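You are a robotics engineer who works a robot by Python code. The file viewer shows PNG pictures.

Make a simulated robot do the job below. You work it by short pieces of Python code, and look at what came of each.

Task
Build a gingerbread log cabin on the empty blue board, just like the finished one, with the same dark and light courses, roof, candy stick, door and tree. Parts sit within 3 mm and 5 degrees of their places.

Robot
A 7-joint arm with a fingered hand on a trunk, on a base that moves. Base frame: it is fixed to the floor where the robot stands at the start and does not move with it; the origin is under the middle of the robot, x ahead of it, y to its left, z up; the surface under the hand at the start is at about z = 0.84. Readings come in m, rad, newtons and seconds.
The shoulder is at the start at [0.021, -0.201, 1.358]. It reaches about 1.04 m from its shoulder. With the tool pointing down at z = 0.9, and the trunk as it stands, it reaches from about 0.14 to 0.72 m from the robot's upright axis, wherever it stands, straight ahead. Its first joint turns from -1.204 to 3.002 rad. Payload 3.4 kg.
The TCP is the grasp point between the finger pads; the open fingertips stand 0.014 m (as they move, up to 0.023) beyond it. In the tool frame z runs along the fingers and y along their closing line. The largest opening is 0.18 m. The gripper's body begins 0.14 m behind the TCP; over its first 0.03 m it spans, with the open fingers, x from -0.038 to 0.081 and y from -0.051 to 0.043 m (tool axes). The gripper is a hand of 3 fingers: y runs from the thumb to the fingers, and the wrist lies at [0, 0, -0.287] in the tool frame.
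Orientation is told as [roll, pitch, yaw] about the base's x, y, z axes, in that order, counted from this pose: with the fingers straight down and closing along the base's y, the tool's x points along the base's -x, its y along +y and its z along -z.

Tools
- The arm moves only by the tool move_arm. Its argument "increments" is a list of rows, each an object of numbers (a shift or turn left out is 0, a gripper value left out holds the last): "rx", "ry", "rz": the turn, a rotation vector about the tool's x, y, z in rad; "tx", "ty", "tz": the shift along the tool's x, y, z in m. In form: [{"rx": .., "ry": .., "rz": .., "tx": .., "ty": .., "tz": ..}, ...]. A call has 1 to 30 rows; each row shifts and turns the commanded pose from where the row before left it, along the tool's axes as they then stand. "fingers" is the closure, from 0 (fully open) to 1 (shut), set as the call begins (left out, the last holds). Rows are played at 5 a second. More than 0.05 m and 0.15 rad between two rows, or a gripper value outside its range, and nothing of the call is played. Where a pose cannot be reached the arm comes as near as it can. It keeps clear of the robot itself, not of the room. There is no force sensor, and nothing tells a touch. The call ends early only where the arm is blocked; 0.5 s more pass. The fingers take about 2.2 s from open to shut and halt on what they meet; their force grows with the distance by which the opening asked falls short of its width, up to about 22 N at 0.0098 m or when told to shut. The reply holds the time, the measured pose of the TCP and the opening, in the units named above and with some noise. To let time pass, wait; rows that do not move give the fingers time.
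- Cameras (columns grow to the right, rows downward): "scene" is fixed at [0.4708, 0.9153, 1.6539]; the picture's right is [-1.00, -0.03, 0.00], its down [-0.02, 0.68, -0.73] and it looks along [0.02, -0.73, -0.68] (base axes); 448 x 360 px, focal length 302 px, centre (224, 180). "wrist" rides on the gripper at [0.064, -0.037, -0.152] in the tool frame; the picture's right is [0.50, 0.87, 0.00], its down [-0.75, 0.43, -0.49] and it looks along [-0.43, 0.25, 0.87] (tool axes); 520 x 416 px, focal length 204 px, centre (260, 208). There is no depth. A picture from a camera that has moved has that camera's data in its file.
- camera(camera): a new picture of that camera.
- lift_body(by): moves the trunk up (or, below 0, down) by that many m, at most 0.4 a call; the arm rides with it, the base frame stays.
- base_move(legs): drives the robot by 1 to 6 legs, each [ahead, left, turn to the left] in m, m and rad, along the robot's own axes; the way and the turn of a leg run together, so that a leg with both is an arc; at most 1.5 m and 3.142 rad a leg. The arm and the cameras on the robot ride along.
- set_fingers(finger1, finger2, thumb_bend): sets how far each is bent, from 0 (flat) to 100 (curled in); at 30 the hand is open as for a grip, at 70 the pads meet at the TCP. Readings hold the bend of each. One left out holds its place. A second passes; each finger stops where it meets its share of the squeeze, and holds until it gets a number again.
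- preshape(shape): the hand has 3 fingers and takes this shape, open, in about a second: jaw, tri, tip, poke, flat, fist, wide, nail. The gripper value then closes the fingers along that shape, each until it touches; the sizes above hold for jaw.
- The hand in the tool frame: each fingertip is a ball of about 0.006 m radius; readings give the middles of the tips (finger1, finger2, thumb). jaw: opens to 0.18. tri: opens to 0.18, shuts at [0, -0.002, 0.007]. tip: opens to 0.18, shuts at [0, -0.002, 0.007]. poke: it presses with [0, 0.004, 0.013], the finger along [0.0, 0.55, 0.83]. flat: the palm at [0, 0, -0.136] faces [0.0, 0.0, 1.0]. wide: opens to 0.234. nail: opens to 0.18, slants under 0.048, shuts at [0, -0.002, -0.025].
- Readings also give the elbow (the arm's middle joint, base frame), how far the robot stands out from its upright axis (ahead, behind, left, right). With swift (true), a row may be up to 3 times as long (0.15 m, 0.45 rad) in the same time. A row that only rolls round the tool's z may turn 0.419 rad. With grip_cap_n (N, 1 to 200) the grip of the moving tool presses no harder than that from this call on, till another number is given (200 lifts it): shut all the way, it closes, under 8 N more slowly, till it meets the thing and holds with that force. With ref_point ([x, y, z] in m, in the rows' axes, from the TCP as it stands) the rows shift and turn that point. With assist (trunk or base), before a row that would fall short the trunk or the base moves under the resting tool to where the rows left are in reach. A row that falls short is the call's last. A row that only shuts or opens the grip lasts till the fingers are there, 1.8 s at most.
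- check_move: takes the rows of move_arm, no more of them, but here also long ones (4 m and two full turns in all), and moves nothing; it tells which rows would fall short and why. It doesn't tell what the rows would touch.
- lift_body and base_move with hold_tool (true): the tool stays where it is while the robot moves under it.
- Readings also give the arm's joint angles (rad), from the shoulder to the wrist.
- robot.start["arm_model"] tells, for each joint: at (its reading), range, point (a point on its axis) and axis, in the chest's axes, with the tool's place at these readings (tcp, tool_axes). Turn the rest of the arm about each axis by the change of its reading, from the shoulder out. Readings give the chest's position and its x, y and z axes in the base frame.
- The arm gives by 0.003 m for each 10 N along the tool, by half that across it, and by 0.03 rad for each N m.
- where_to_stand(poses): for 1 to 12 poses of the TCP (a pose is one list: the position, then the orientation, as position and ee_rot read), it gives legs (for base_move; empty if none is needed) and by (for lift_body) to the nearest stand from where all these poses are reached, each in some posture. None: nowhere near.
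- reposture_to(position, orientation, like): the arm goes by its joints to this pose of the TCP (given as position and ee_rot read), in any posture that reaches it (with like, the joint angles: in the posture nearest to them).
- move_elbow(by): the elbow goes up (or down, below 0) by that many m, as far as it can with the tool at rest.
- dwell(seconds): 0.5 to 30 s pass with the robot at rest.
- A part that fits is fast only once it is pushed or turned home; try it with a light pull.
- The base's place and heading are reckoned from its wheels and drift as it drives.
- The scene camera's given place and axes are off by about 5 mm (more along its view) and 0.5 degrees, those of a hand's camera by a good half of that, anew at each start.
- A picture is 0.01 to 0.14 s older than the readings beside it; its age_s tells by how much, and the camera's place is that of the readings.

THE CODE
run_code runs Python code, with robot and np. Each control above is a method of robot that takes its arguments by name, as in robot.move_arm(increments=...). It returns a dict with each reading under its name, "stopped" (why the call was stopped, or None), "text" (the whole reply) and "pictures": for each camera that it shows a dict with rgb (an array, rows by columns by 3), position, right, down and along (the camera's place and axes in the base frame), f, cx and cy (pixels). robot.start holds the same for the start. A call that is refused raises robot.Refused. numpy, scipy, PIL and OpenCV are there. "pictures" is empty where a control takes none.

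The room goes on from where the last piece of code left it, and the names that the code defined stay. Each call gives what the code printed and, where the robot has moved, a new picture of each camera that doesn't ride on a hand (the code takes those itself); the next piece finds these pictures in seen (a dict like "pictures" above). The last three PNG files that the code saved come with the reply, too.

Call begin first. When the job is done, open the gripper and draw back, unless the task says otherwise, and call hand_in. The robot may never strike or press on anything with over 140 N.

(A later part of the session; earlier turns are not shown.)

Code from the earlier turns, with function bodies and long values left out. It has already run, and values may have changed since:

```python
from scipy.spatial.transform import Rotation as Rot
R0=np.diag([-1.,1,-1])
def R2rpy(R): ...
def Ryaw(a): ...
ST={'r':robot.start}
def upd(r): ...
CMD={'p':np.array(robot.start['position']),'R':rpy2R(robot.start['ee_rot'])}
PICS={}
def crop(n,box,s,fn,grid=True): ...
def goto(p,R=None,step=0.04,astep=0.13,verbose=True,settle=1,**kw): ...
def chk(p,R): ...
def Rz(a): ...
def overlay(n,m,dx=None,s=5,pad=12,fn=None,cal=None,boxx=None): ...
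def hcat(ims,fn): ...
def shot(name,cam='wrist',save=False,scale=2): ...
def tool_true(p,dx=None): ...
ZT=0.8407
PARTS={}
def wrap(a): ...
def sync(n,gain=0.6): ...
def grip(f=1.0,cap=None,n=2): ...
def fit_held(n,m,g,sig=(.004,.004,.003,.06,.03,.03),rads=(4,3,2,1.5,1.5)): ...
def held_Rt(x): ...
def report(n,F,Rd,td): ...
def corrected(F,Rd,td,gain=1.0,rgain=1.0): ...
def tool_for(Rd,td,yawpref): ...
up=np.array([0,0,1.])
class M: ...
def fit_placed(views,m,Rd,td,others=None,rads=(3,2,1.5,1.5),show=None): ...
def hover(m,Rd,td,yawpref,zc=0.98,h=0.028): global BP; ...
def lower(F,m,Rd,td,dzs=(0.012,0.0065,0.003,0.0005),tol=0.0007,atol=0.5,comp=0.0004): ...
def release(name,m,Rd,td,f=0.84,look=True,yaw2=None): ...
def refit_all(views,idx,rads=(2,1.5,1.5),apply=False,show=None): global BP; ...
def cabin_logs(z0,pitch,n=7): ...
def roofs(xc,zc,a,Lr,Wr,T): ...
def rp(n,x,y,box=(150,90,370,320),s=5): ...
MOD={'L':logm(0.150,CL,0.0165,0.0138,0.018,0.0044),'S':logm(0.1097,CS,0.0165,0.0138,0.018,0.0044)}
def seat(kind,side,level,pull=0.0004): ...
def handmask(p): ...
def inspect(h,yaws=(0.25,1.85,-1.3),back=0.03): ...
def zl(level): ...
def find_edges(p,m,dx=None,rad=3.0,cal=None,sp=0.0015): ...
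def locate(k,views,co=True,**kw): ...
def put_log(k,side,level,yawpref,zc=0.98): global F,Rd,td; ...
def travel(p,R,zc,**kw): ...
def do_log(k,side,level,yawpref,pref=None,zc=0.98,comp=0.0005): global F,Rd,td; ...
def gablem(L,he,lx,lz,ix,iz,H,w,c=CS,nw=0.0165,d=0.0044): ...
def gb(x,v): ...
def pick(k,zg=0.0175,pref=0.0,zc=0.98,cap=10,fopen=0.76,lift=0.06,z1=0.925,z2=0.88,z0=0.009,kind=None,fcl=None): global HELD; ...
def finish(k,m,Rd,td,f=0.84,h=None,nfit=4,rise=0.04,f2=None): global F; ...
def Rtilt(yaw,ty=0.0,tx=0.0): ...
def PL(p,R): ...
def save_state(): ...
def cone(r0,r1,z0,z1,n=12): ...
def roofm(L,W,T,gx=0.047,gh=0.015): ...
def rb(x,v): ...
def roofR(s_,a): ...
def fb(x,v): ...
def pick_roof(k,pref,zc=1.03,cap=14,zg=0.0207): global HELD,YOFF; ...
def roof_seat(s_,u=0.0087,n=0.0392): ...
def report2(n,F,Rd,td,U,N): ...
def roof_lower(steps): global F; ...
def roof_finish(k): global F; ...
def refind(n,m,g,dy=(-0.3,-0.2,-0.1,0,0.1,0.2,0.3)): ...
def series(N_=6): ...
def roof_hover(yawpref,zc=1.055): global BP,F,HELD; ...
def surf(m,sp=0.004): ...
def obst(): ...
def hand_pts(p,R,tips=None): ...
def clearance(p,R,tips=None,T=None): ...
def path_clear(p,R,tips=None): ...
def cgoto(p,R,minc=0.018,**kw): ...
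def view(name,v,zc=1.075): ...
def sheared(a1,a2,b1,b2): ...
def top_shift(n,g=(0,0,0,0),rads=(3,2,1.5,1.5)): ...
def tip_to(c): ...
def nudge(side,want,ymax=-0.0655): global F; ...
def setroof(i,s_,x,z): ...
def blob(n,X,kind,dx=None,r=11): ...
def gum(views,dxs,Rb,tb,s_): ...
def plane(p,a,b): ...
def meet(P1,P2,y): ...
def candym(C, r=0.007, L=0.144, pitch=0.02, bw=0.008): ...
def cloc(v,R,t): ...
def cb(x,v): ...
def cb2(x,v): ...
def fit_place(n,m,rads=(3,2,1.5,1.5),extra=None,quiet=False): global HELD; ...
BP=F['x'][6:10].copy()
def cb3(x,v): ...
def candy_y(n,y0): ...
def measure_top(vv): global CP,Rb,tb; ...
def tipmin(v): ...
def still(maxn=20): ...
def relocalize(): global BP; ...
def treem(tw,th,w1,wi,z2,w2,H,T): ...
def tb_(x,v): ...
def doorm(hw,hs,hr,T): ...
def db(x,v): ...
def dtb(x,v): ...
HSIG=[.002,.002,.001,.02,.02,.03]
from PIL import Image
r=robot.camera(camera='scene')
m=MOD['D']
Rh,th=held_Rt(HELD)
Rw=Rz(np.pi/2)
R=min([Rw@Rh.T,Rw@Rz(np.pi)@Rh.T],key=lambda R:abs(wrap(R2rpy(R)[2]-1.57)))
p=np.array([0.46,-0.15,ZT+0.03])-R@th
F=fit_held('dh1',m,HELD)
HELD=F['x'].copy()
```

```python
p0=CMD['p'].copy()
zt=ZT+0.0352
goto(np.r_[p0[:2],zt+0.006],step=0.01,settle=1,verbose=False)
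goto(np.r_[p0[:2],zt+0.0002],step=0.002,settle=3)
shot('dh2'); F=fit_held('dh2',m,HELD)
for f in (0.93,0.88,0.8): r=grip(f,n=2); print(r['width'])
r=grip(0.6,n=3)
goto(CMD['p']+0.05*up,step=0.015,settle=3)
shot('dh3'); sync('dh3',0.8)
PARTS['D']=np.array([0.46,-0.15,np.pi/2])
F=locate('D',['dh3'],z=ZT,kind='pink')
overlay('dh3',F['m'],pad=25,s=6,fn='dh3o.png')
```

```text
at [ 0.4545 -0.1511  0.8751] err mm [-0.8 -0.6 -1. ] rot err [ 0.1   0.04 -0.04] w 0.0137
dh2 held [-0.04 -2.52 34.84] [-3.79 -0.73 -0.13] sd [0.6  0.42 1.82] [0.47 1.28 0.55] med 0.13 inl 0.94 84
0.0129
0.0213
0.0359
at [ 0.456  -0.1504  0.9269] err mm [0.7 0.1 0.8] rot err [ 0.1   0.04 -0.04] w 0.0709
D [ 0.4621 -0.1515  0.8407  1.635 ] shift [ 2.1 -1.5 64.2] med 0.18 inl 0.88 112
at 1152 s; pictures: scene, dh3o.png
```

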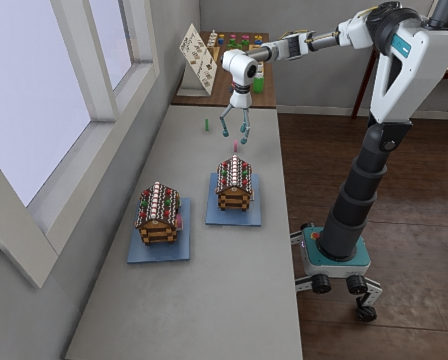

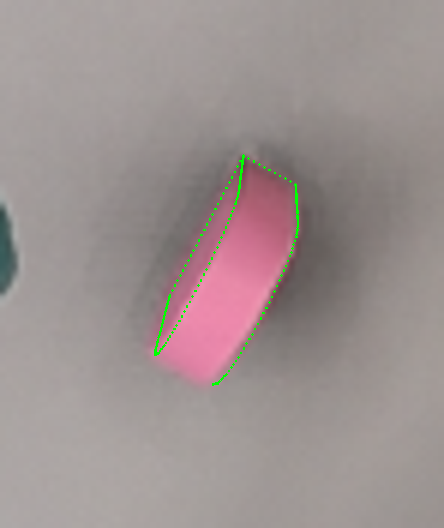

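```python
goto(np.array([0.46,-0.2,1.02]),Ryaw(np.pi/2),settle=2)
ims=[];sc=[]
for f1,tb_ in [(45,30),(45,100),(62,100),(62,85),(62,0)]:
    if tb_==0: upd(robot.set_fingers(finger1=45,finger2=45)); upd(robot.set_fingers(thumb_bend=0))
    r=upd(robot.set_fingers(finger1=f1,finger2=f1,thumb_bend=tb_)); r=upd(robot.dwell(seconds=1.0))
    print(f1,tb_,r['fingertips'],{k:v for k,v in r.items() if 'bend' in k or 'finger' in k and k!='fingertips'})
    n='tt%d_%d'%(f1,tb_); shot(n); ims.append(Image.fromarray(PICS[n]['rgb']))
    shot(n+'s','scene'); sc.append(crop(n+'s',(205,40,275,140),5,None,False))
hcat(ims[1:],'tt_w.png'); hcat(sc,'tt_s.png')
```

```text
at [ 0.4601 -0.2011  1.019 ] err mm [ 0.1 -1.1 -1. ] rot err [-0.17  0.11  0.07] w 0.071
45 30 [[0.0535, 0.031, 0.0075], [-0.0541, 0.0311, 0.0075], [-0.0006, -0.0762, 0.0089]] {'bend': [45.0, 45.0, 36.0]}
45 100 [[0.0535, 0.031, 0.0075], [-0.0541, 0.0311, 0.0075], [-0.0002, -0.0124, 0.0056]] {'bend': [45.0, 45.0, 66.0]}
62 100 [[0.0221, 0.0123, 0.0075], [-0.0203, 0.0124, 0.007], [-0.0001, 0.0437, -0.0283]] {'bend': [62.0, 62.0, 97.0]}
62 85 [[0.0221, 0.0123, 0.0075], [-0.0203, 0.0124, 0.007], [0.0003, 0.0273, -0.0116]] {'bend': [62.0, 62.0, 85.0]}
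62 0 [[0.021, 0.0117, 0.0073], [-0.0213, 0.0125, 0.007], [0.0006, -0.0746, 0.0105]] {'bend': [62.0, 62.0, 35.0]}
at 1168 s; pictures: scene, tt_s.png
```

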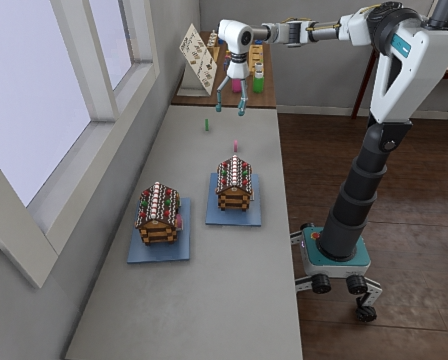

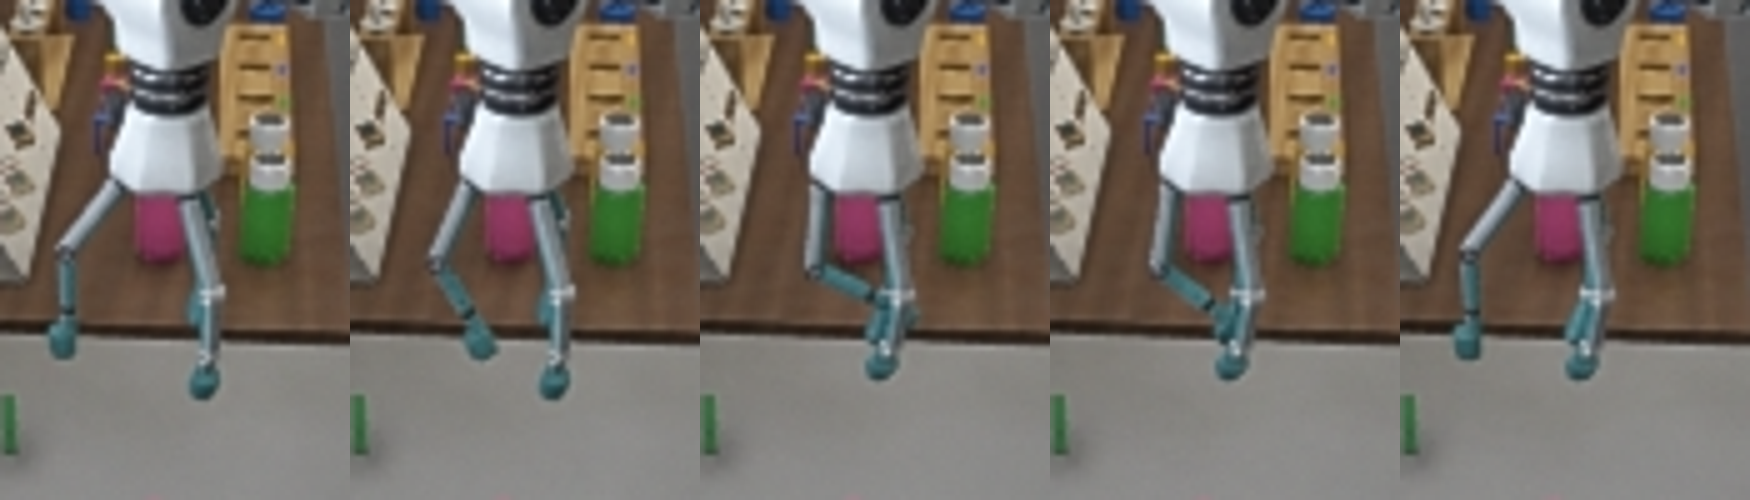

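View /workdir/runs/start0/tt_w.png

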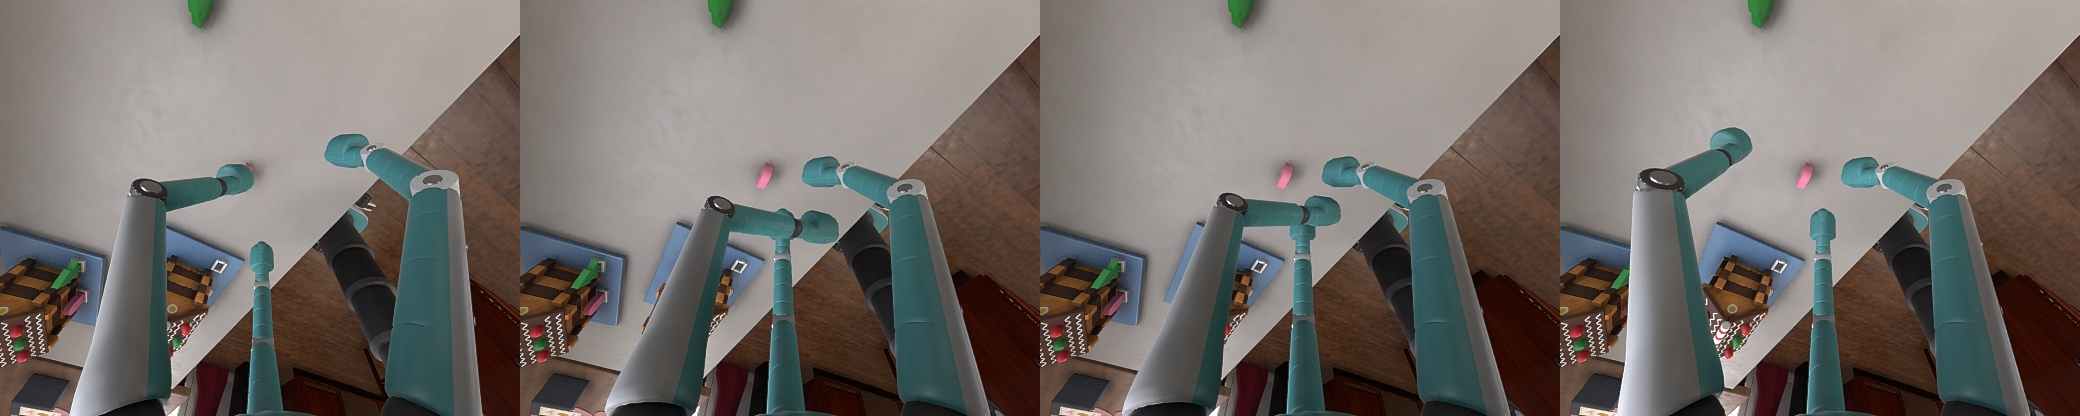

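```python
r=upd(robot.dwell(seconds=1.0)); print(r['bend'],r['fingertips'])
PIN=np.array([0,0.012,0.007])
def pinch_pose(c,yaw,th):
    R=Rz(yaw-np.pi/2)@Rtilt(np.pi/2,-th)
    return np.array(c)-R@PIN,R
Rb,tb=Rz(BP[3]),BP[:3]
for th in (40,45,50):
    p,R=pinch_pose([0.462,-0.1515,ZT+0.029],1.635,np.radians(th)); print(th,R[:,2],chk(p,R)[:200])
    p,R=pinch_pose(Rb@np.array([-0.0613,0,0.029])+tb,np.pi/2+BP[3],np.radians(th)); print(th,p,chk(p,R)[:200])
```

```text
[62.0, 62.0, 32.0] [[0.021, 0.0117, 0.0073], [-0.0213, 0.0125, 0.007], [-0.0001, -0.1049, 0.0017]]
40 [ 0.6415  0.0412 -0.766 ] every row is in reach
fingertips at the last pose, as now bent (base frame): [[0.463, -0.173, 0.869], [0.459, -0.131, 0.868], [0.547, -0.146, 0.947]]
40 [0.4083 0.1492 0.8962] every row is in reach
fingertips at the last pose, as now bent (base frame): [[0.403, 0.128, 0.882], [0.403, 0.17, 0.881], [0.489, 0.148, 0.96]]
45 [ 0.7056  0.0454 -0.7071] would fall short: row 3 (row 3: joint 5 at its end (1 is at the shoulder); short by 0.005 m and 0.035 rad; another posture of the arm reaches the last pose; with assist the robot looks for a place fro
45 [0.4072 0.1492 0.8965] every row is in reach
fingertips at the last pose, as now bent (base frame): [[0.403, 0.128, 0.882], [0.403, 0.17, 0.881], [0.482, 0.148, 0.967]]
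50 [ 0.7645  0.0491 -0.6428] would fall short: row 3 (row 3: joint 5 at its end (1 is at the shoulder); short by 0.016 m and 0.105 rad; another posture of the arm reaches the last pose; with assist the robot looks for a place fro
50 [0.406  0.1492 0.8968] every row is in reach
fingertips at the last pose, as now bent (base frame): [[0.403, 0.128, 0.882], [0.403, 0.17, 0.881], [0.474, 0.148, 0.974]]
at 1169 s; pictures: scene
```

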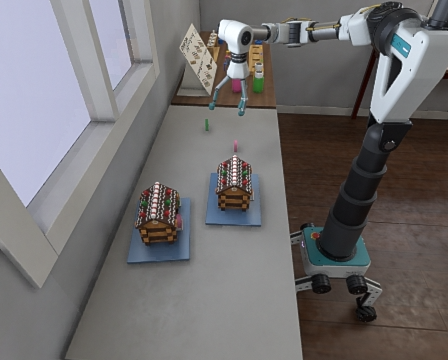

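```python
upd(robot.set_fingers(finger1=50,finger2=50))
for i in range(3): r=upd(robot.set_fingers(thumb_bend=100))
r=upd(robot.dwell(seconds=1.5)); print(r['bend'],r['fingertips'])
TH=np.radians(40)
def door_pre(back):
    P=PARTS['D']; p,R=pinch_pose([P[0],P[1],ZT+0.029],P[2],TH); return p-R[:,2]*back,R
p,R=door_pre(0.07)
print(chk(p+[0,0,0.05],R)[:100])
goto(p+[0,0,0.05],R,settle=0); r=goto(p,R,settle=4,step=0.02)
print(r['bend'],r['fingertips'],r['joints'] if 'joints' in r else [k for k in r])
shot('dp0'); sync('dp0',0.9); F=locate('D',['dp0'],z=ZT,kind='pink')
overlay('dp0',F['m'],s=4,fn='dp0o.png',boxx=(170,80,390,280))
```

```text
[50.0, 50.0, 82.0] [[0.0445, 0.0256, 0.0078], [-0.0451, 0.0257, 0.0069], [-0.0003, 0.0233, -0.0064]]
every row is in reach
fingertips at the last pose, as now bent (base frame): [[0.41, -0.199, 0.963],
at [ 0.423  -0.1535  0.9859] err mm [ 1.1  0.6 -0.5] rot err [-0.3   0.22  0.  ] w 0.054
at [ 0.4217 -0.1532  0.9363] err mm [-0.2  0.9 -0.1] rot err [-0.3   0.22  0.  ] w 0.0542
[50.0, 50.0, 100.0] [[0.0445, 0.0256, 0.0078], [-0.0451, 0.0257, 0.0069], [-0.0001, 0.0529, -0.0377]] ['stopped', 'text', 'clock', 'position', 'ee_rot', 'width', 'shape', 'bend', 'fingertips', 'joint angles', 'elbow', "joints allow a turn about the tool's z of", 'trunk travel left (down, up)', 'robot x, y, heading', 'stands out', 'chest position', 'chest axes', 'pictures']
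D [ 0.4629 -0.1505  0.8409  1.5805] shift [  0.8   1.  -54.5] med 0.11 inl 0.96 113
at 1180 s; pictures: scene, dp0o.png
```

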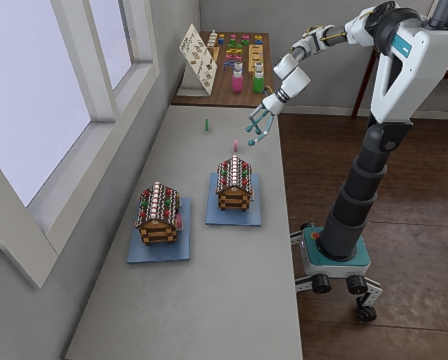

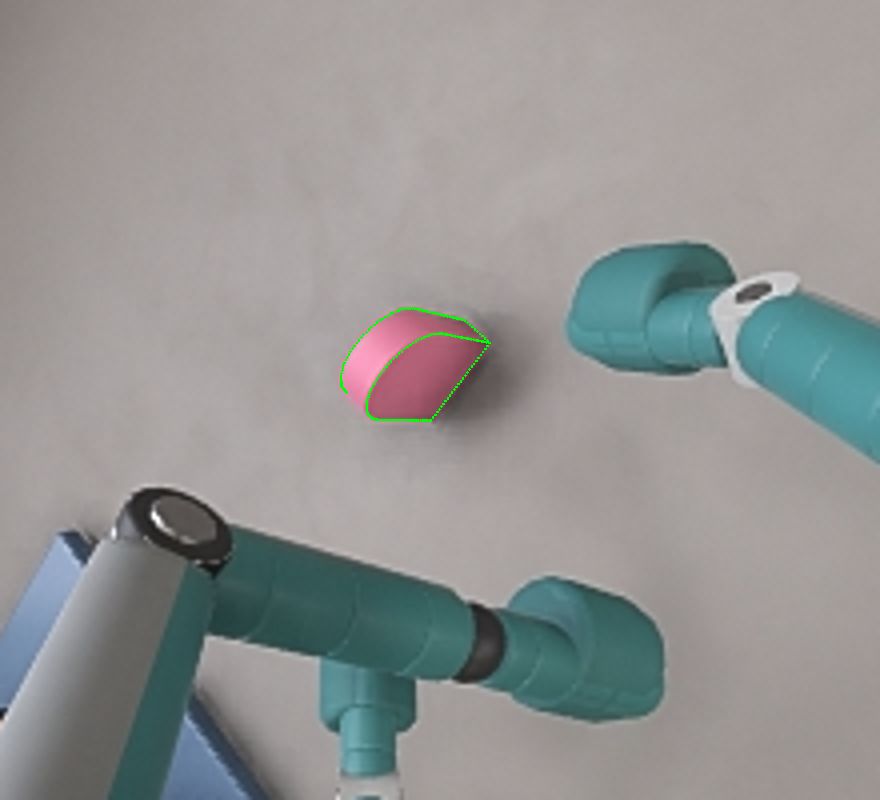

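```python
p,R=door_pre(0.03); print(chk(p,R)[:60]); goto(p,R,settle=3,step=0.015)
shot('dp1'); sync('dp1',0.7); F=locate('D',['dp1'],z=ZT,kind='pink')
p,R=door_pre(0.0); t=chk(p,R); print(t[:200]); assert t.startswith('every')
r=goto(p,R,settle=3,step=0.008)
r=upd(robot.set_fingers(finger1=57,finger2=57)); print(r['bend'],r['fingertips'])
shot('dp2')
# door pose in the tool frame
def door_guess():
    pt,Rt=tool_true(PICS['dp2']); P=PARTS['D']
    Rl=Rt.T@Rz(P[2]); tl=Rt.T@(np.r_[P[:2],ZT]-pt)
    c=[Rot.from_matrix(Rl@Rz(a)@R0.T).as_rotvec() for a in(0,np.pi)]
    return np.r_[tl,min(c,key=np.linalg.norm)]
g=door_guess(); print(g)
F=fit_held('dp2',m,g,sig=(.003,.003,.003,.01,.01,.02))
Rh,th=held_Rt(F['x']); print('pinch point in tool',(th+Rh@[0,0,0.029])*1000)
overlay('dp2',F['m'],s=5,fn='dp2o.png',boxx=(200,120,370,270))
```

```text
every row is in reach
fingertips at the last pose, as now be
at [ 0.4482 -0.1514  0.9061] err mm [-0.1 -0.7  0.3] rot err [-0.11 -0.22  0.2 ] w 0.0542
D [ 0.4612 -0.1516  0.8406  1.5712] shift [-1.7 -1.1 -9.3] med 0.14 inl 0.96 113
every row is in reach
fingertips at the last pose, as now bent (base frame): [[0.451, -0.196, 0.859], [0.45, -0.107, 0.86], [0.4, -0.152, 0.877]]
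at [ 0.4657 -0.1512  0.8825] err mm [-0.2  0.4 -0.3] rot err [0.06 0.01 0.05] w 0.0542
[56.0, 56.0, 100.0] [[0.033, 0.0189, 0.0077], [-0.0337, 0.0184, 0.0067], [-0.0001, 0.0529, -0.0377]]
[ 0.0005  0.0319  0.0294 -0.7003  0.0012  0.0012]
dp2 held [-0.32 29.96 29.2 ] [-40.48   0.07  -0.43] sd [0.39 0.47 1.08] [0.35 0.45 0.67] med 0.13 inl 0.97 113
pinch point in tool [-0.4274 11.1319  7.1446]
at 1184 s; pictures: scene, dp2o.png
```

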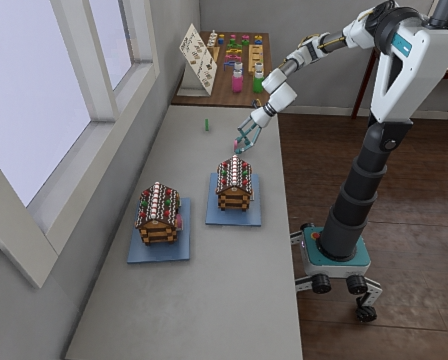

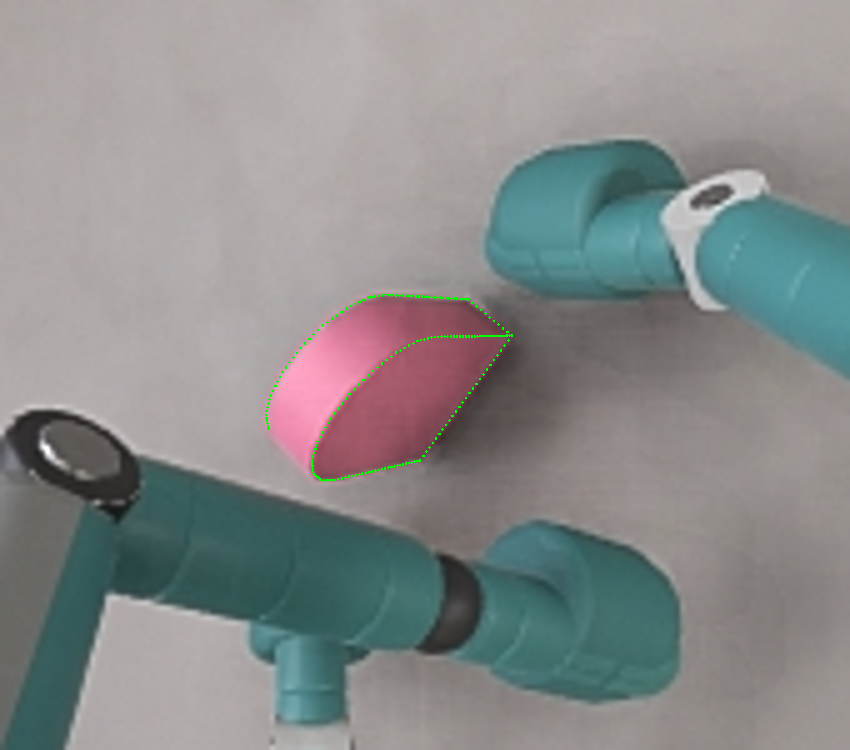

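```python
goto(CMD['p']+CMD['R']@np.array([-0.0003,-0.002,0]),settle=3,verbose=False)
ims=[]
x=F['x'].copy(); x[1]+=0.002
for b in (60,61.5,63):
    r=upd(robot.set_fingers(finger1=b,finger2=b)); r=upd(robot.dwell(seconds=0.5)); print(b,r['bend'],r['fingertips'])
    n='dp3_%d'%b; shot(n); F=fit_held(n,m,x,sig=(.002,.002,.002,.05,.02,.04)); x=F['x'].copy()
    ims.append(overlay(n,F['m'],s=4,boxx=(230,140,350,250)))
hcat(ims,'dp3o.png')
```

```text
60 [60.0, 60.0, 100.0] [[0.0256, 0.0141, 0.0081], [-0.0252, 0.0143, 0.0069], [-0.0001, 0.0529, -0.0377]]
dp3_60 held [ 0.19 32.58 29.3 ] [-40.6    0.83  -1.47] sd [0.62 0.57 1.27] [0.45 0.81 0.75] med 0.17 inl 0.92 92
61.5 [61.0, 61.0, 100.0] [[0.0232, 0.013, 0.0086], [-0.0224, 0.0129, 0.0063], [-0.0001, 0.0529, -0.0377]]
dp3_61 held [ 0.39 32.62 29.32] [-40.69   1.17  -1.84] sd [0.66 0.57 1.27] [0.45 0.84 0.78] med 0.13 inl 0.98 81
63 [63.0, 62.0, 100.0] [[0.0202, 0.0104, 0.0083], [-0.021, 0.0123, 0.0075], [-0.0001, 0.0529, -0.0377]]
dp3_63 held [ 0.55 31.07 30.55] [-39.83   1.5   -0.43] sd [0.8  0.61 1.39] [0.46 0.9  0.95] med 0.11 inl 0.98 61
at 1189 s; pictures: scene, dp3o.png
```

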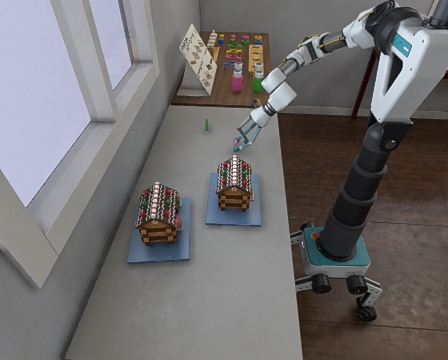

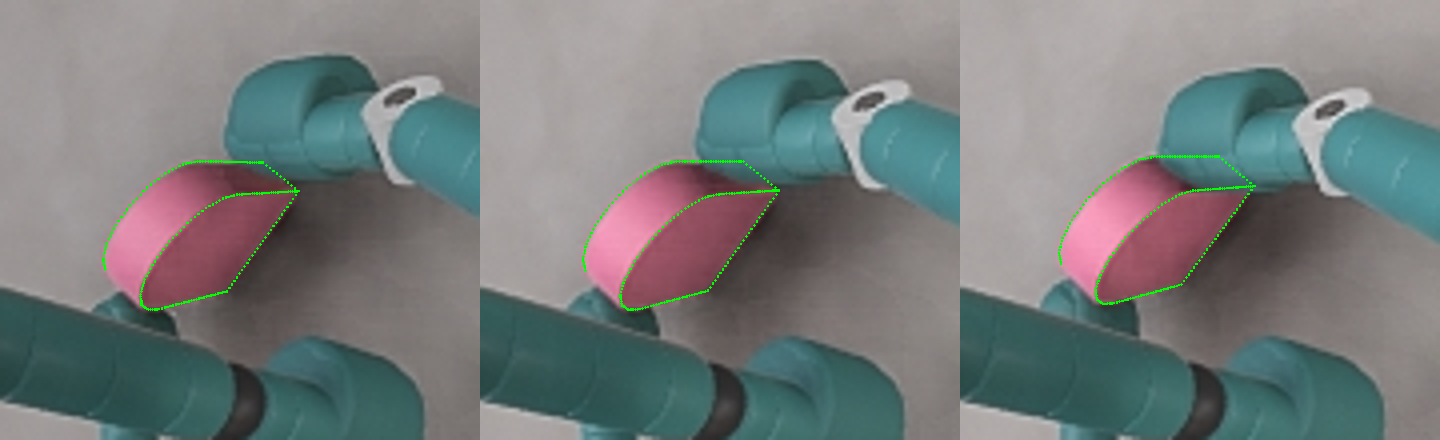

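```python
ims=[]
r=upd(robot.set_fingers(finger1=65,finger2=65)); r=upd(robot.dwell(seconds=0.7)); print(r['bend'],r['fingertips'])
shot('dp4'); F=fit_held('dp4',m,x,sig=(.002,.002,.002,.05,.02,.04)); x=F['x'].copy(); ims.append(overlay('dp4',F['m'],s=5,boxx=(230,140,350,250)))
r=goto(CMD['p']+0.008*up,step=0.003,settle=4); print(r['bend'],r['fingertips'])
shot('dp5'); F=fit_held('dp5',m,x,sig=(.003,.003,.003,.1,.03,.05),rads=(6,4,3,2,1.5)); x=F['x'].copy(); ims.append(overlay('dp5',F['m'],s=5,boxx=(230,140,350,250)))
hcat(ims,'dp5o.png')
```

```text
[62.0, 63.0, 100.0] [[0.0212, 0.0111, 0.0089], [-0.0192, 0.0118, 0.0081], [-0.0001, 0.0529, -0.0377]]
dp4 held [ 1.42 31.1  30.87] [-40.41   1.14  -1.03] sd [0.78 0.6  1.38] [0.48 0.89 0.98] med 0.1 inl 0.97 61
at [ 0.4678 -0.1514  0.8912] err mm [ 0.4 -0.1 -0.9] rot err [ 0.   -0.16  0.1 ] w 0.051
[62.0, 62.0, 100.0] [[0.0212, 0.0111, 0.0089], [-0.0192, 0.0118, 0.0081], [-0.0001, 0.0529, -0.0377]]
dp5 held [ 1.46 31.27 30.92] [-40.26   1.24  -1.28] sd [0.91 0.76 1.75] [0.52 1.02 1.1 ] med 0.07 inl 0.97 60
at 1192 s; pictures: scene, dp5o.png
```

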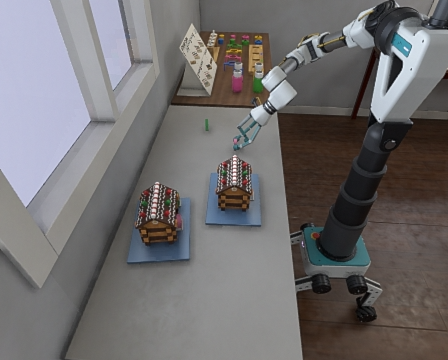

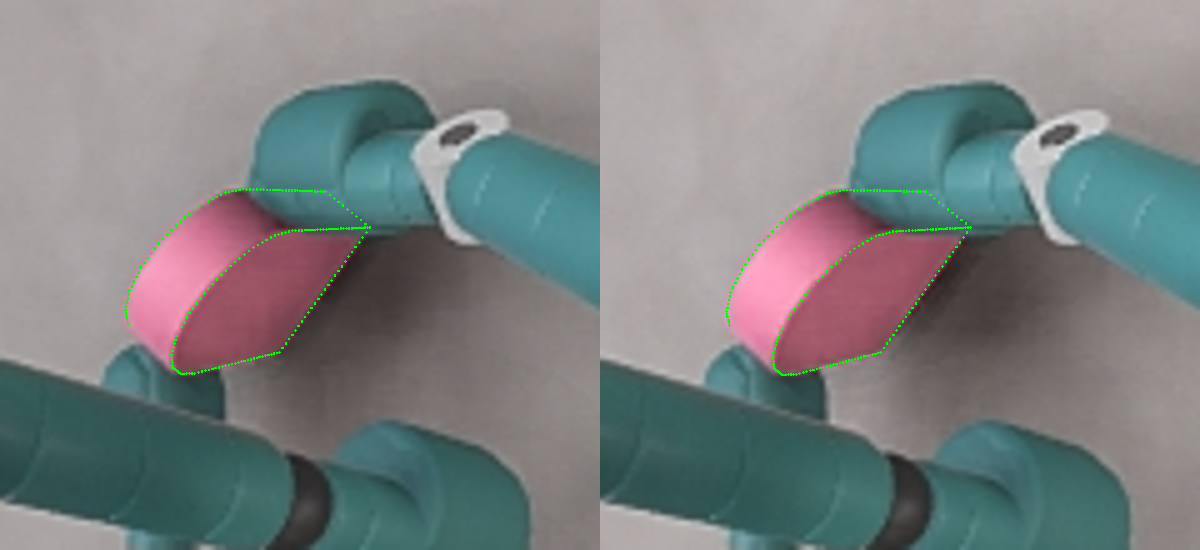

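```python
HELD=x.copy()
TD=np.array([-0.0613,0,0]); RD=Rz(np.pi/2)
def hand_pts(p,R,tips=None):
    tips=np.array(ST['r']['fingertips'] if tips is None else tips); P=[];rad=[]
    for t,d in zip(tips,np.array([[.866,.5,0],[-.866,.5,0],[0,-1,0]])):
        r=t@d; b=d*0.033+[0,0,-0.14]
        kr=np.interp(r,[-0.053,0.0,0.02,0.076,0.105],[0.039,0.058,0.066,0.082,0.10]); k=d*kr+[0,0,-0.066]
        for s_ in np.linspace(0,1,8): P+=[b+(k-b)*s_,k+(t-k)*s_]; rad+=[0.012,0.007 if s_==1 else 0.011]
    for z in np.linspace(-0.15,-0.33,6): P.append([0,0,z]); rad.append(0.052)
    P.append([0.068,-0.04,-0.16]); rad.append(0.022)
    return p+np.array(P)@R.T,np.array(rad)
OB=obst()
for off in ([-0.04,0,0.03],[-0.015,0,0.016],[0,0,0.013],[0,0,0]):
    p,R=tool_for(RD,TD+off,np.pi/2); P_,rad_=hand_pts(p,R); d_=OB.query(P_)[0]-rad_
    print(off,p.round(4),np.degrees(R2rpy(R)).round(1),'clear',d_.min().round(4),'thumb',d_[32:48].min().round(4),chk(p,R)[:22])
p,R=tool_for(RD,TD+[-0.04,0,0.03],np.pi/2)
goto(np.r_[CMD['p'][:2],p[2]],step=0.012,settle=0,verbose=False)
q=np.array([p[0]+0.03,-0.05,p[2]]); print(chk(q,R)[:200], path_clear(q,R))
```

```text
[-0.04, 0, 0.03] [0.3675 0.1497 0.9279] [-40.3  -1.6  88.8] clear 0.0411 thumb 0.0615 every row is in reach

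[-0.015, 0, 0.016] [0.3925 0.1495 0.9139] [-40.3  -1.6  88.8] clear 0.024 thumb 0.0329 every row is in reach

[0, 0, 0.013] [0.4075 0.1494 0.9109] [-40.3  -1.6  88.8] clear 0.0087 thumb 0.0184 every row is in reach

[0, 0, 0] [0.4075 0.1494 0.8979] [-40.3  -1.6  88.8] clear 0.0082 thumb 0.0135 every row is in reach

every row is in reach
fingertips at the last pose, as now bent (base frame): [[0.395, -0.071, 0.913], [0.394, -0.03, 0.914], [0.333, -0.049, 0.922]] 0.06568621704602473
at 1193 s; pictures: scene
```

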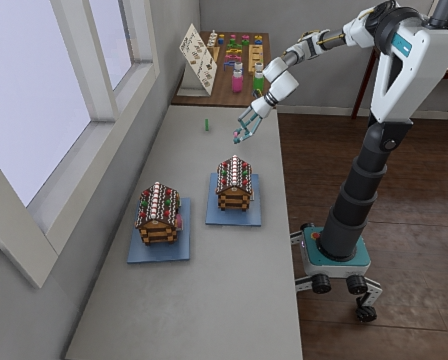

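```python
cgoto(q,R,step=0.02,settle=0)
q2=np.array([p[0],0.0,p[2]]); cgoto(q2,R,step=0.02,settle=0)
r=cgoto(p,R,step=0.02,settle=4); print(r['bend'],r['fingertips'],r['elbow'],r['joint angles'],r['chest position'])
print(still())
shot('dq0'); sync('dq0',0.9); F=fit_place('dq0',m,rads=(7,5,3,2,1.5,1.5)); report('dq0',F,RD,TD)
overlay('dq0',F['m'],fn='dq0o.png',s=3,boxx=(40,0,440,340))
```

```text
[62.0, 62.0, 100.0] [[0.0212, 0.0111, 0.0089], [-0.0192, 0.0118, 0.0081], [-0.0001, 0.0529, -0.0377]] [0.3417, -0.1556, 1.2506] [1.316, 0.044, -1.84, 1.97, -2.564, 1.717, 2.03] [-0.0483, 0.0263, 1.3569]
2
dq0 off mm [-41.24   0.15  29.72] deg [0.3  0.14 0.75] | held [ 1.3 31.4 30.7] [-40.5   0.8  -2.1] | brd [1.6 0.1 1.7 1. ] med 0.13 inl 0.97 1175
at 1201 s; pictures: scene, dq0o.png
```

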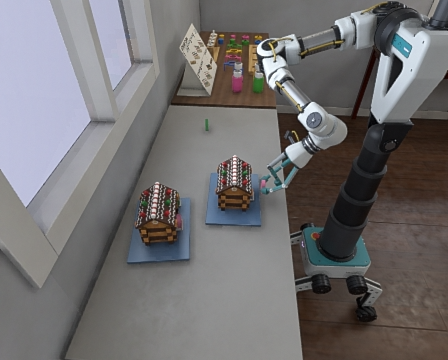

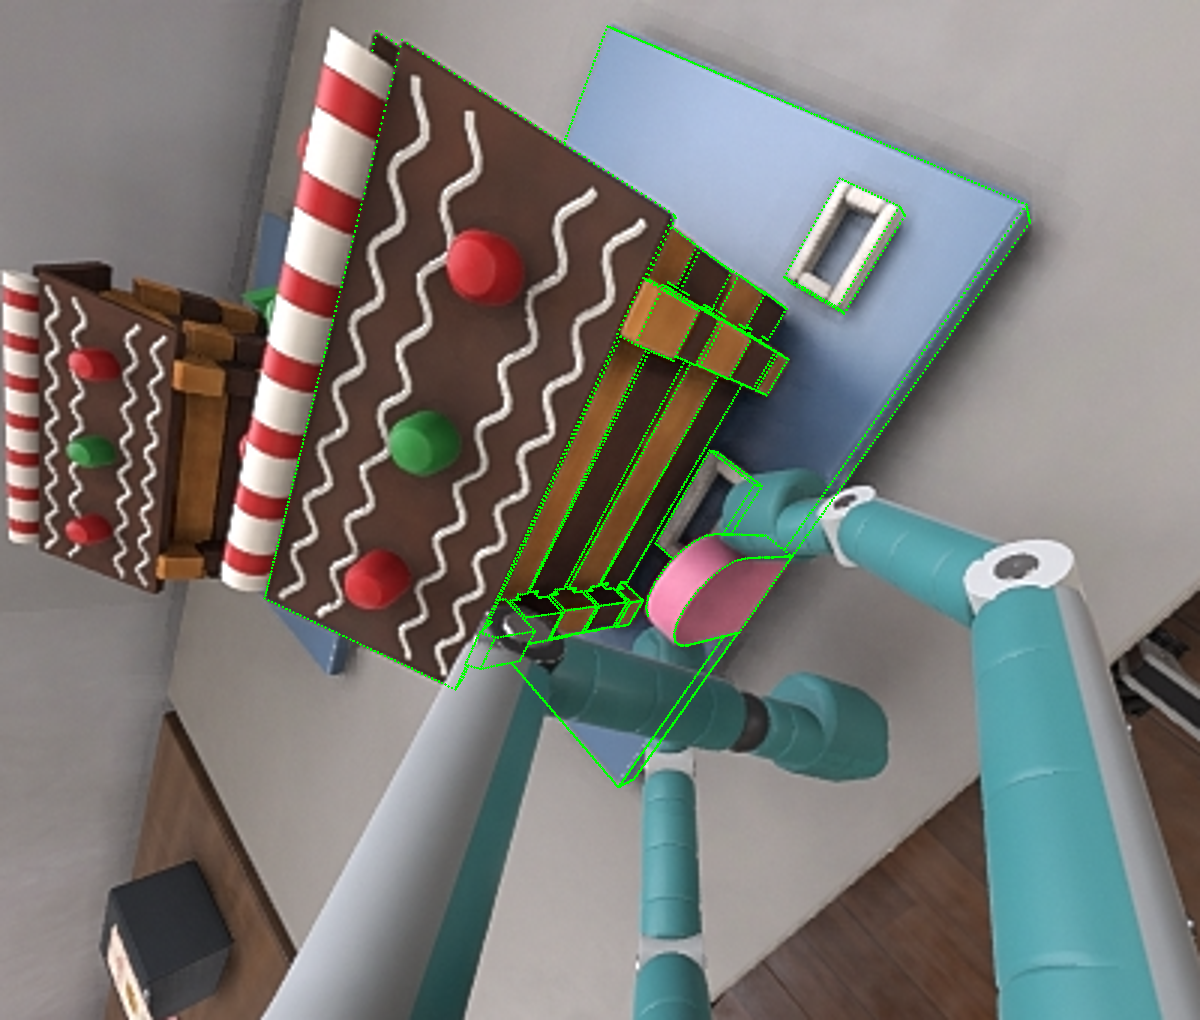

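```python
for n in ('dp2','dp3_60','dp4'):
    Fh=fit_held(n,m,HELD if n=='dp4' else ([-0.0003,0.030,0.0292,-0.706,0,0] if n=='dp2' else [0.0002,0.0325,0.0293,-0.706,0,0]),sig=(.002,.002,.002,.03,.02,.03))
    pt,Rt=tool_true(PICS[n]); print(n,'base z - ZT mm',((pt+Rt@Fh['x'][:3])[2]-ZT)*1000, (pt+Rt@Fh['x'][:3]).round(4))
BP=F['x'][6:10].copy(); OB=obst()
p,R=corrected(F,RD,TD+[-0.016,0,0.016]); cgoto(p,R,minc=0.012,step=0.01,settle=3)
shot('dq1'); sync('dq1'); F=fit_place('dq1',m,rads=(4,3,2,1.5,1.5)); report('dq1',F,RD,TD); BP=F['x'][6:10].copy()
p,R=corrected(F,RD,TD+[-0.0,0,0.014]); cgoto(p,R,minc=0.005,step=0.005,settle=3)
shot('dq2'); F=fit_place('dq2',m,rads=(3,2,1.5,1.5)); report('dq2',F,RD,TD)
overlay('dq2',F['m'],fn='dq2o.png',s=6,boxx=(180,110,360,260))
shot('dq2s','scene'); crop('dq2s',(200,130,320,230),8,'dq2s.png',False)
```

```text
dp2 held [-0.37 30.1  29.4 ] [-40.73   0.14  -0.71] sd [0.38 0.48 1.04] [0.42 0.62 0.72] med 0.13 inl 0.98 113
dp2 base z - ZT mm 1.1967527208411877 [ 0.4626 -0.1508  0.8419]
dp3_60 held [ 0.2  32.55 29.19] [-40.6    0.77  -1.26] sd [0.62 0.56 1.25] [0.44 0.81 0.72] med 0.16 inl 0.91 93
dp3_60 base z - ZT mm -0.08178119771584669 [ 0.4614 -0.1521  0.8406]
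dp4 held [ 1.27 31.2  31.13] [-40.47   0.85  -1.46] sd [0.77 0.59 1.35] [0.46 0.88 0.92] med 0.14 inl 1.0 61
dp4 base z - ZT mm -0.5898281320143584 [ 0.4637 -0.1531  0.8401]
dq1 off mm [-16.4    0.6   14.83] deg [ 0.02  0.07 -0.15] | held [ 1.2 31.4 30.7] [-40.5   0.7  -1.8] | brd [ 0.1 -0.5 -0.6  0.1] med 0.14 inl 0.97 966
dq2 off mm [ 0.03  0.81 14.36] deg [ 0.16  0.37 -0.27] | held [ 1.  31.5 30.7] [-40.8   0.6  -1.7] | brd [-1.   1.7  1.6  2.1] med 0.14 inl 0.96 875
at 1204 s; pictures: scene, dq2o.png, dq2s.png
```

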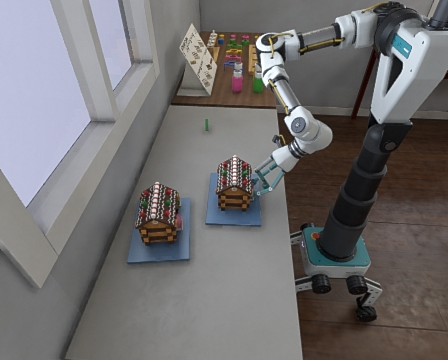

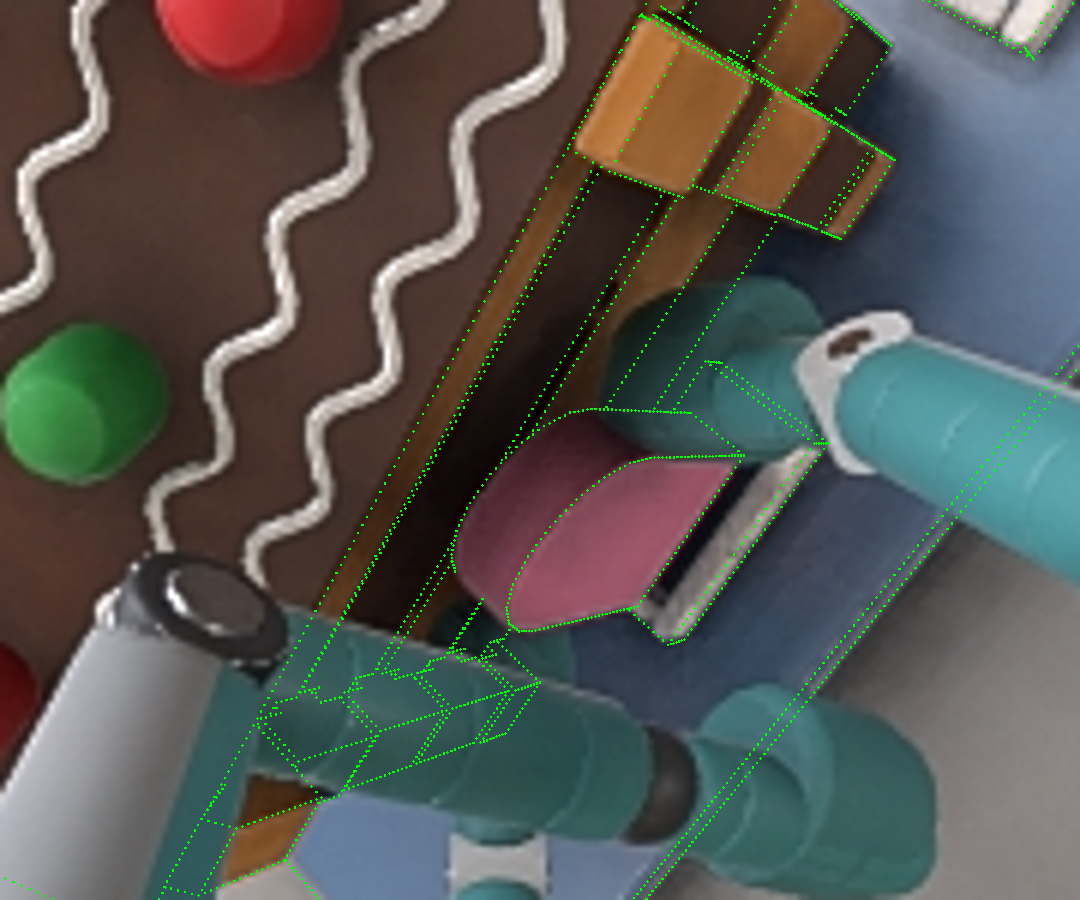

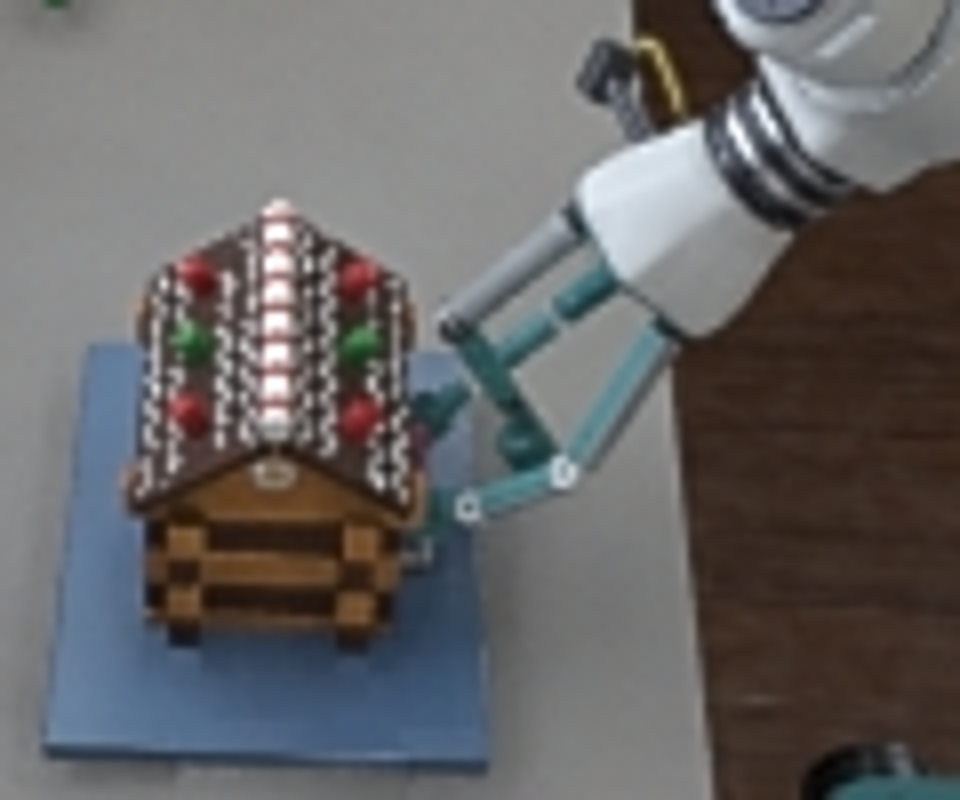

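```python
def down_steps(F,m,Rd,td,dzs,tag,box,gain=0.8):
    ims=[]
    for i,dz in enumerate(dzs):
        p,R=corrected(F,Rd,td+dz*up,rgain=0.4,gain=gain)
        # full gain on height
        p2,_=corrected(F,Rd,td+dz*up,rgain=0.4,gain=1.0); p[2]=p2[2]
        h0=HELD.copy()
        r=goto(p,R,settle=4,step=0.003,verbose=False); n='%s%d'%(tag,i)
        shot(n); F=fit_place(n,m); e,er=report('dz%.1f'%(dz*1000),F,Rd,td); print('    ',r['fingertips'])
        ims.append(crop(n,box,4,None,False))
        if F['inl']<0.75 or e[2]>dz+0.002 or abs(HELD[:3]-h0[:3]).max()>0.0012 or abs(HELD[3:]-h0[3:]).max()>0.03: print('CHECK'); break
    hcat(ims,tag+'_strip.png'); return F
F=down_steps(F,m,RD,TD,(0.0105,0.009,0.007),'dr',(235,150,335,240))
```

```text
dz10.5 off mm [ 0.23 -0.33 10.44] deg [ 0.03  0.43 -0.27] | held [ 1.1 31.6 30.8] [-40.8   0.7  -1.7] | brd [-0.2  1.1  0.3  1.7] med 0.13 inl 0.96 881
     [[0.0212, 0.0111, 0.0089], [-0.0192, 0.0118, 0.0081], [-0.0001, 0.0529, -0.0377]]
dz9.0 off mm [-0.08 -0.06  8.8 ] deg [ 0.27 -0.   -0.35] | held [ 0.8 31.6 31. ] [-40.8   0.6  -1.5] | brd [-1.5  1.3 -0.4  0.4] med 0.15 inl 0.97 895
     [[0.0212, 0.0111, 0.0089], [-0.0192, 0.0118, 0.0081], [-0.0001, 0.0529, -0.0377]]
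dz7.0 off mm [ 0.72 -0.25  7.14] deg [-0.15  0.11 -0.1 ] | held [ 0.8 31.7 31.1] [-40.8   0.8  -1.5] | brd [ 0.2  0.   0.1 -0.2] med 0.15 inl 0.96 900
     [[0.0212, 0.0111, 0.0089], [-0.0192, 0.0118, 0.0081], [-0.0001, 0.0529, -0.0377]]
at 1207 s; pictures: scene, dr_strip.png
```

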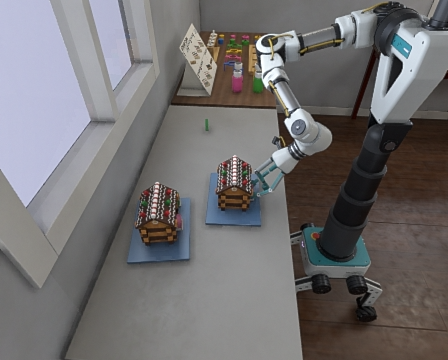

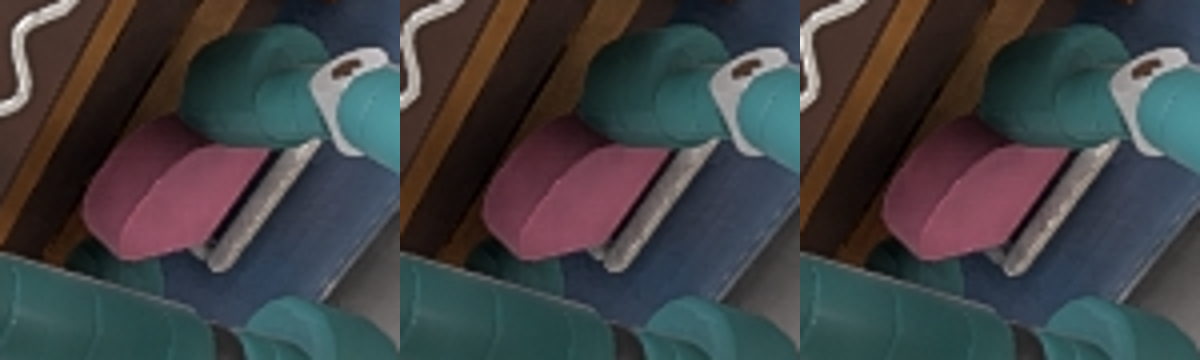

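```python
F=down_steps(F,m,RD,TD+[-0.0002,0,0],(0.005,0.003,0.001),'ds',(235,150,335,240))
```

```text
dz5.0 off mm [-0.14 -0.15  4.7 ] deg [-0.14  0.08  0.04] | held [ 0.8 31.8 31.3] [-40.8   0.7  -1.6] | brd [-0.5  0.2  0.4  0.4] med 0.15 inl 0.97 929
     [[0.0212, 0.0111, 0.0089], [-0.0192, 0.0118, 0.0081], [-0.0001, 0.0529, -0.0377]]
dz3.0 off mm [-0.07 -0.02  3.58] deg [-0.17 -0.07  0.16] | held [ 0.7 31.8 31.5] [-40.7   0.7  -1.7] | brd [ 0.   0.9  0.5 -0. ] med 0.15 inl 0.97 918
     [[0.0212, 0.0111, 0.0089], [-0.0192, 0.0118, 0.0081], [-0.0001, 0.0529, -0.0377]]
dz1.0 off mm [-0.25  0.29  0.48] deg [0.02 0.09 0.1 ] | held [ 0.5 31.9 31.7] [-40.8   0.6  -1.5] | brd [-0.1  0.5  0.9 -1.2] med 0.15 inl 0.97 926
     [[0.0212, 0.0111, 0.0089], [-0.0192, 0.0118, 0.0081], [-0.0001, 0.0529, -0.0377]]
at 1211 s; pictures: scene, ds_strip.png
```

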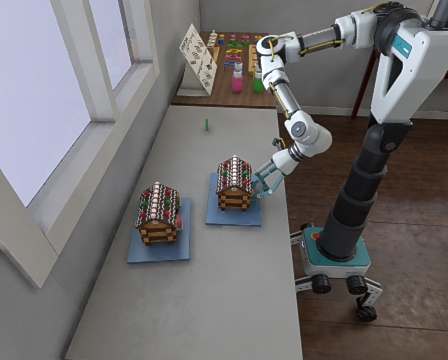

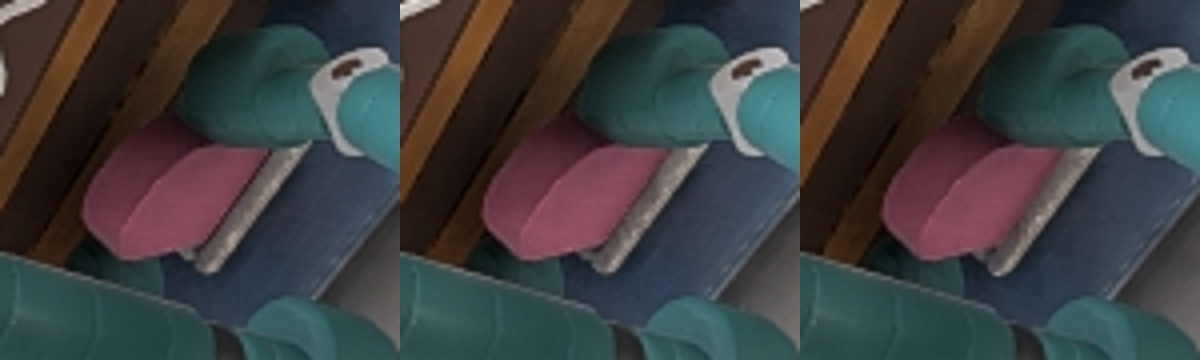

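```python
r=goto(CMD['p']-0.0007*up,settle=4,verbose=False); shot('dt0'); F=fit_place('dt0',m); report('dt0',F,RD,TD); print(r['fingertips'])
for b in (62,60.5,57):
    r=upd(robot.set_fingers(finger1=b,finger2=b)); print(r['bend'],r['fingertips'])
r=upd(robot.dwell(seconds=0.5))
shot('dt1')
cgoto(CMD['p']+np.array([-0.03,0,0.012]),CMD['R'],minc=0.0,step=0.008,settle=0)
cgoto(CMD['p']+np.array([-0.015,0,0.03]),CMD['R'],minc=0.01,step=0.015,settle=4)
shot('dt2'); sync('dt2',0.7)
Fd=fit_placed(['dt1','dt2'],m,RD,TD)
overlay('dt2',Fd['m'],dx=Fd['dx'][1],fn='dt2o.png',s=4,boxx=(120,60,380,280))
```

```text
dt0 off mm [-0.34  0.29 -0.65] deg [-0.05 -0.01  0.21] | held [ 0.5 31.9 31.8] [-40.8   0.6  -1.7] | brd [-0.4 -0.9  0.2  0.1] med 0.15 inl 0.98 921
[[0.0212, 0.0111, 0.0089], [-0.0192, 0.0118, 0.0081], [-0.0001, 0.0529, -0.0377]]
[62.0, 62.0, 100.0] [[0.022, 0.0127, 0.0065], [-0.0217, 0.0128, 0.0066], [-0.0001, 0.0529, -0.0377]]
[60.0, 60.0, 100.0] [[0.0251, 0.0147, 0.0071], [-0.0249, 0.0134, 0.0078], [-0.0001, 0.0529, -0.0377]]
[56.0, 56.0, 100.0] [[0.0319, 0.02, 0.0068], [-0.0318, 0.0192, 0.007], [-0.0001, 0.0529, -0.0377]]
['dt1', 'dt2'] placed off mm [ 0.06 -0.43  0.71] deg [0.2  0.08 1.48] | brd [-0.2 -0.1  0.2  0.8] med 0.14 inl 0.96 2206
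at 1218 s; pictures: scene, dt2o.png
```

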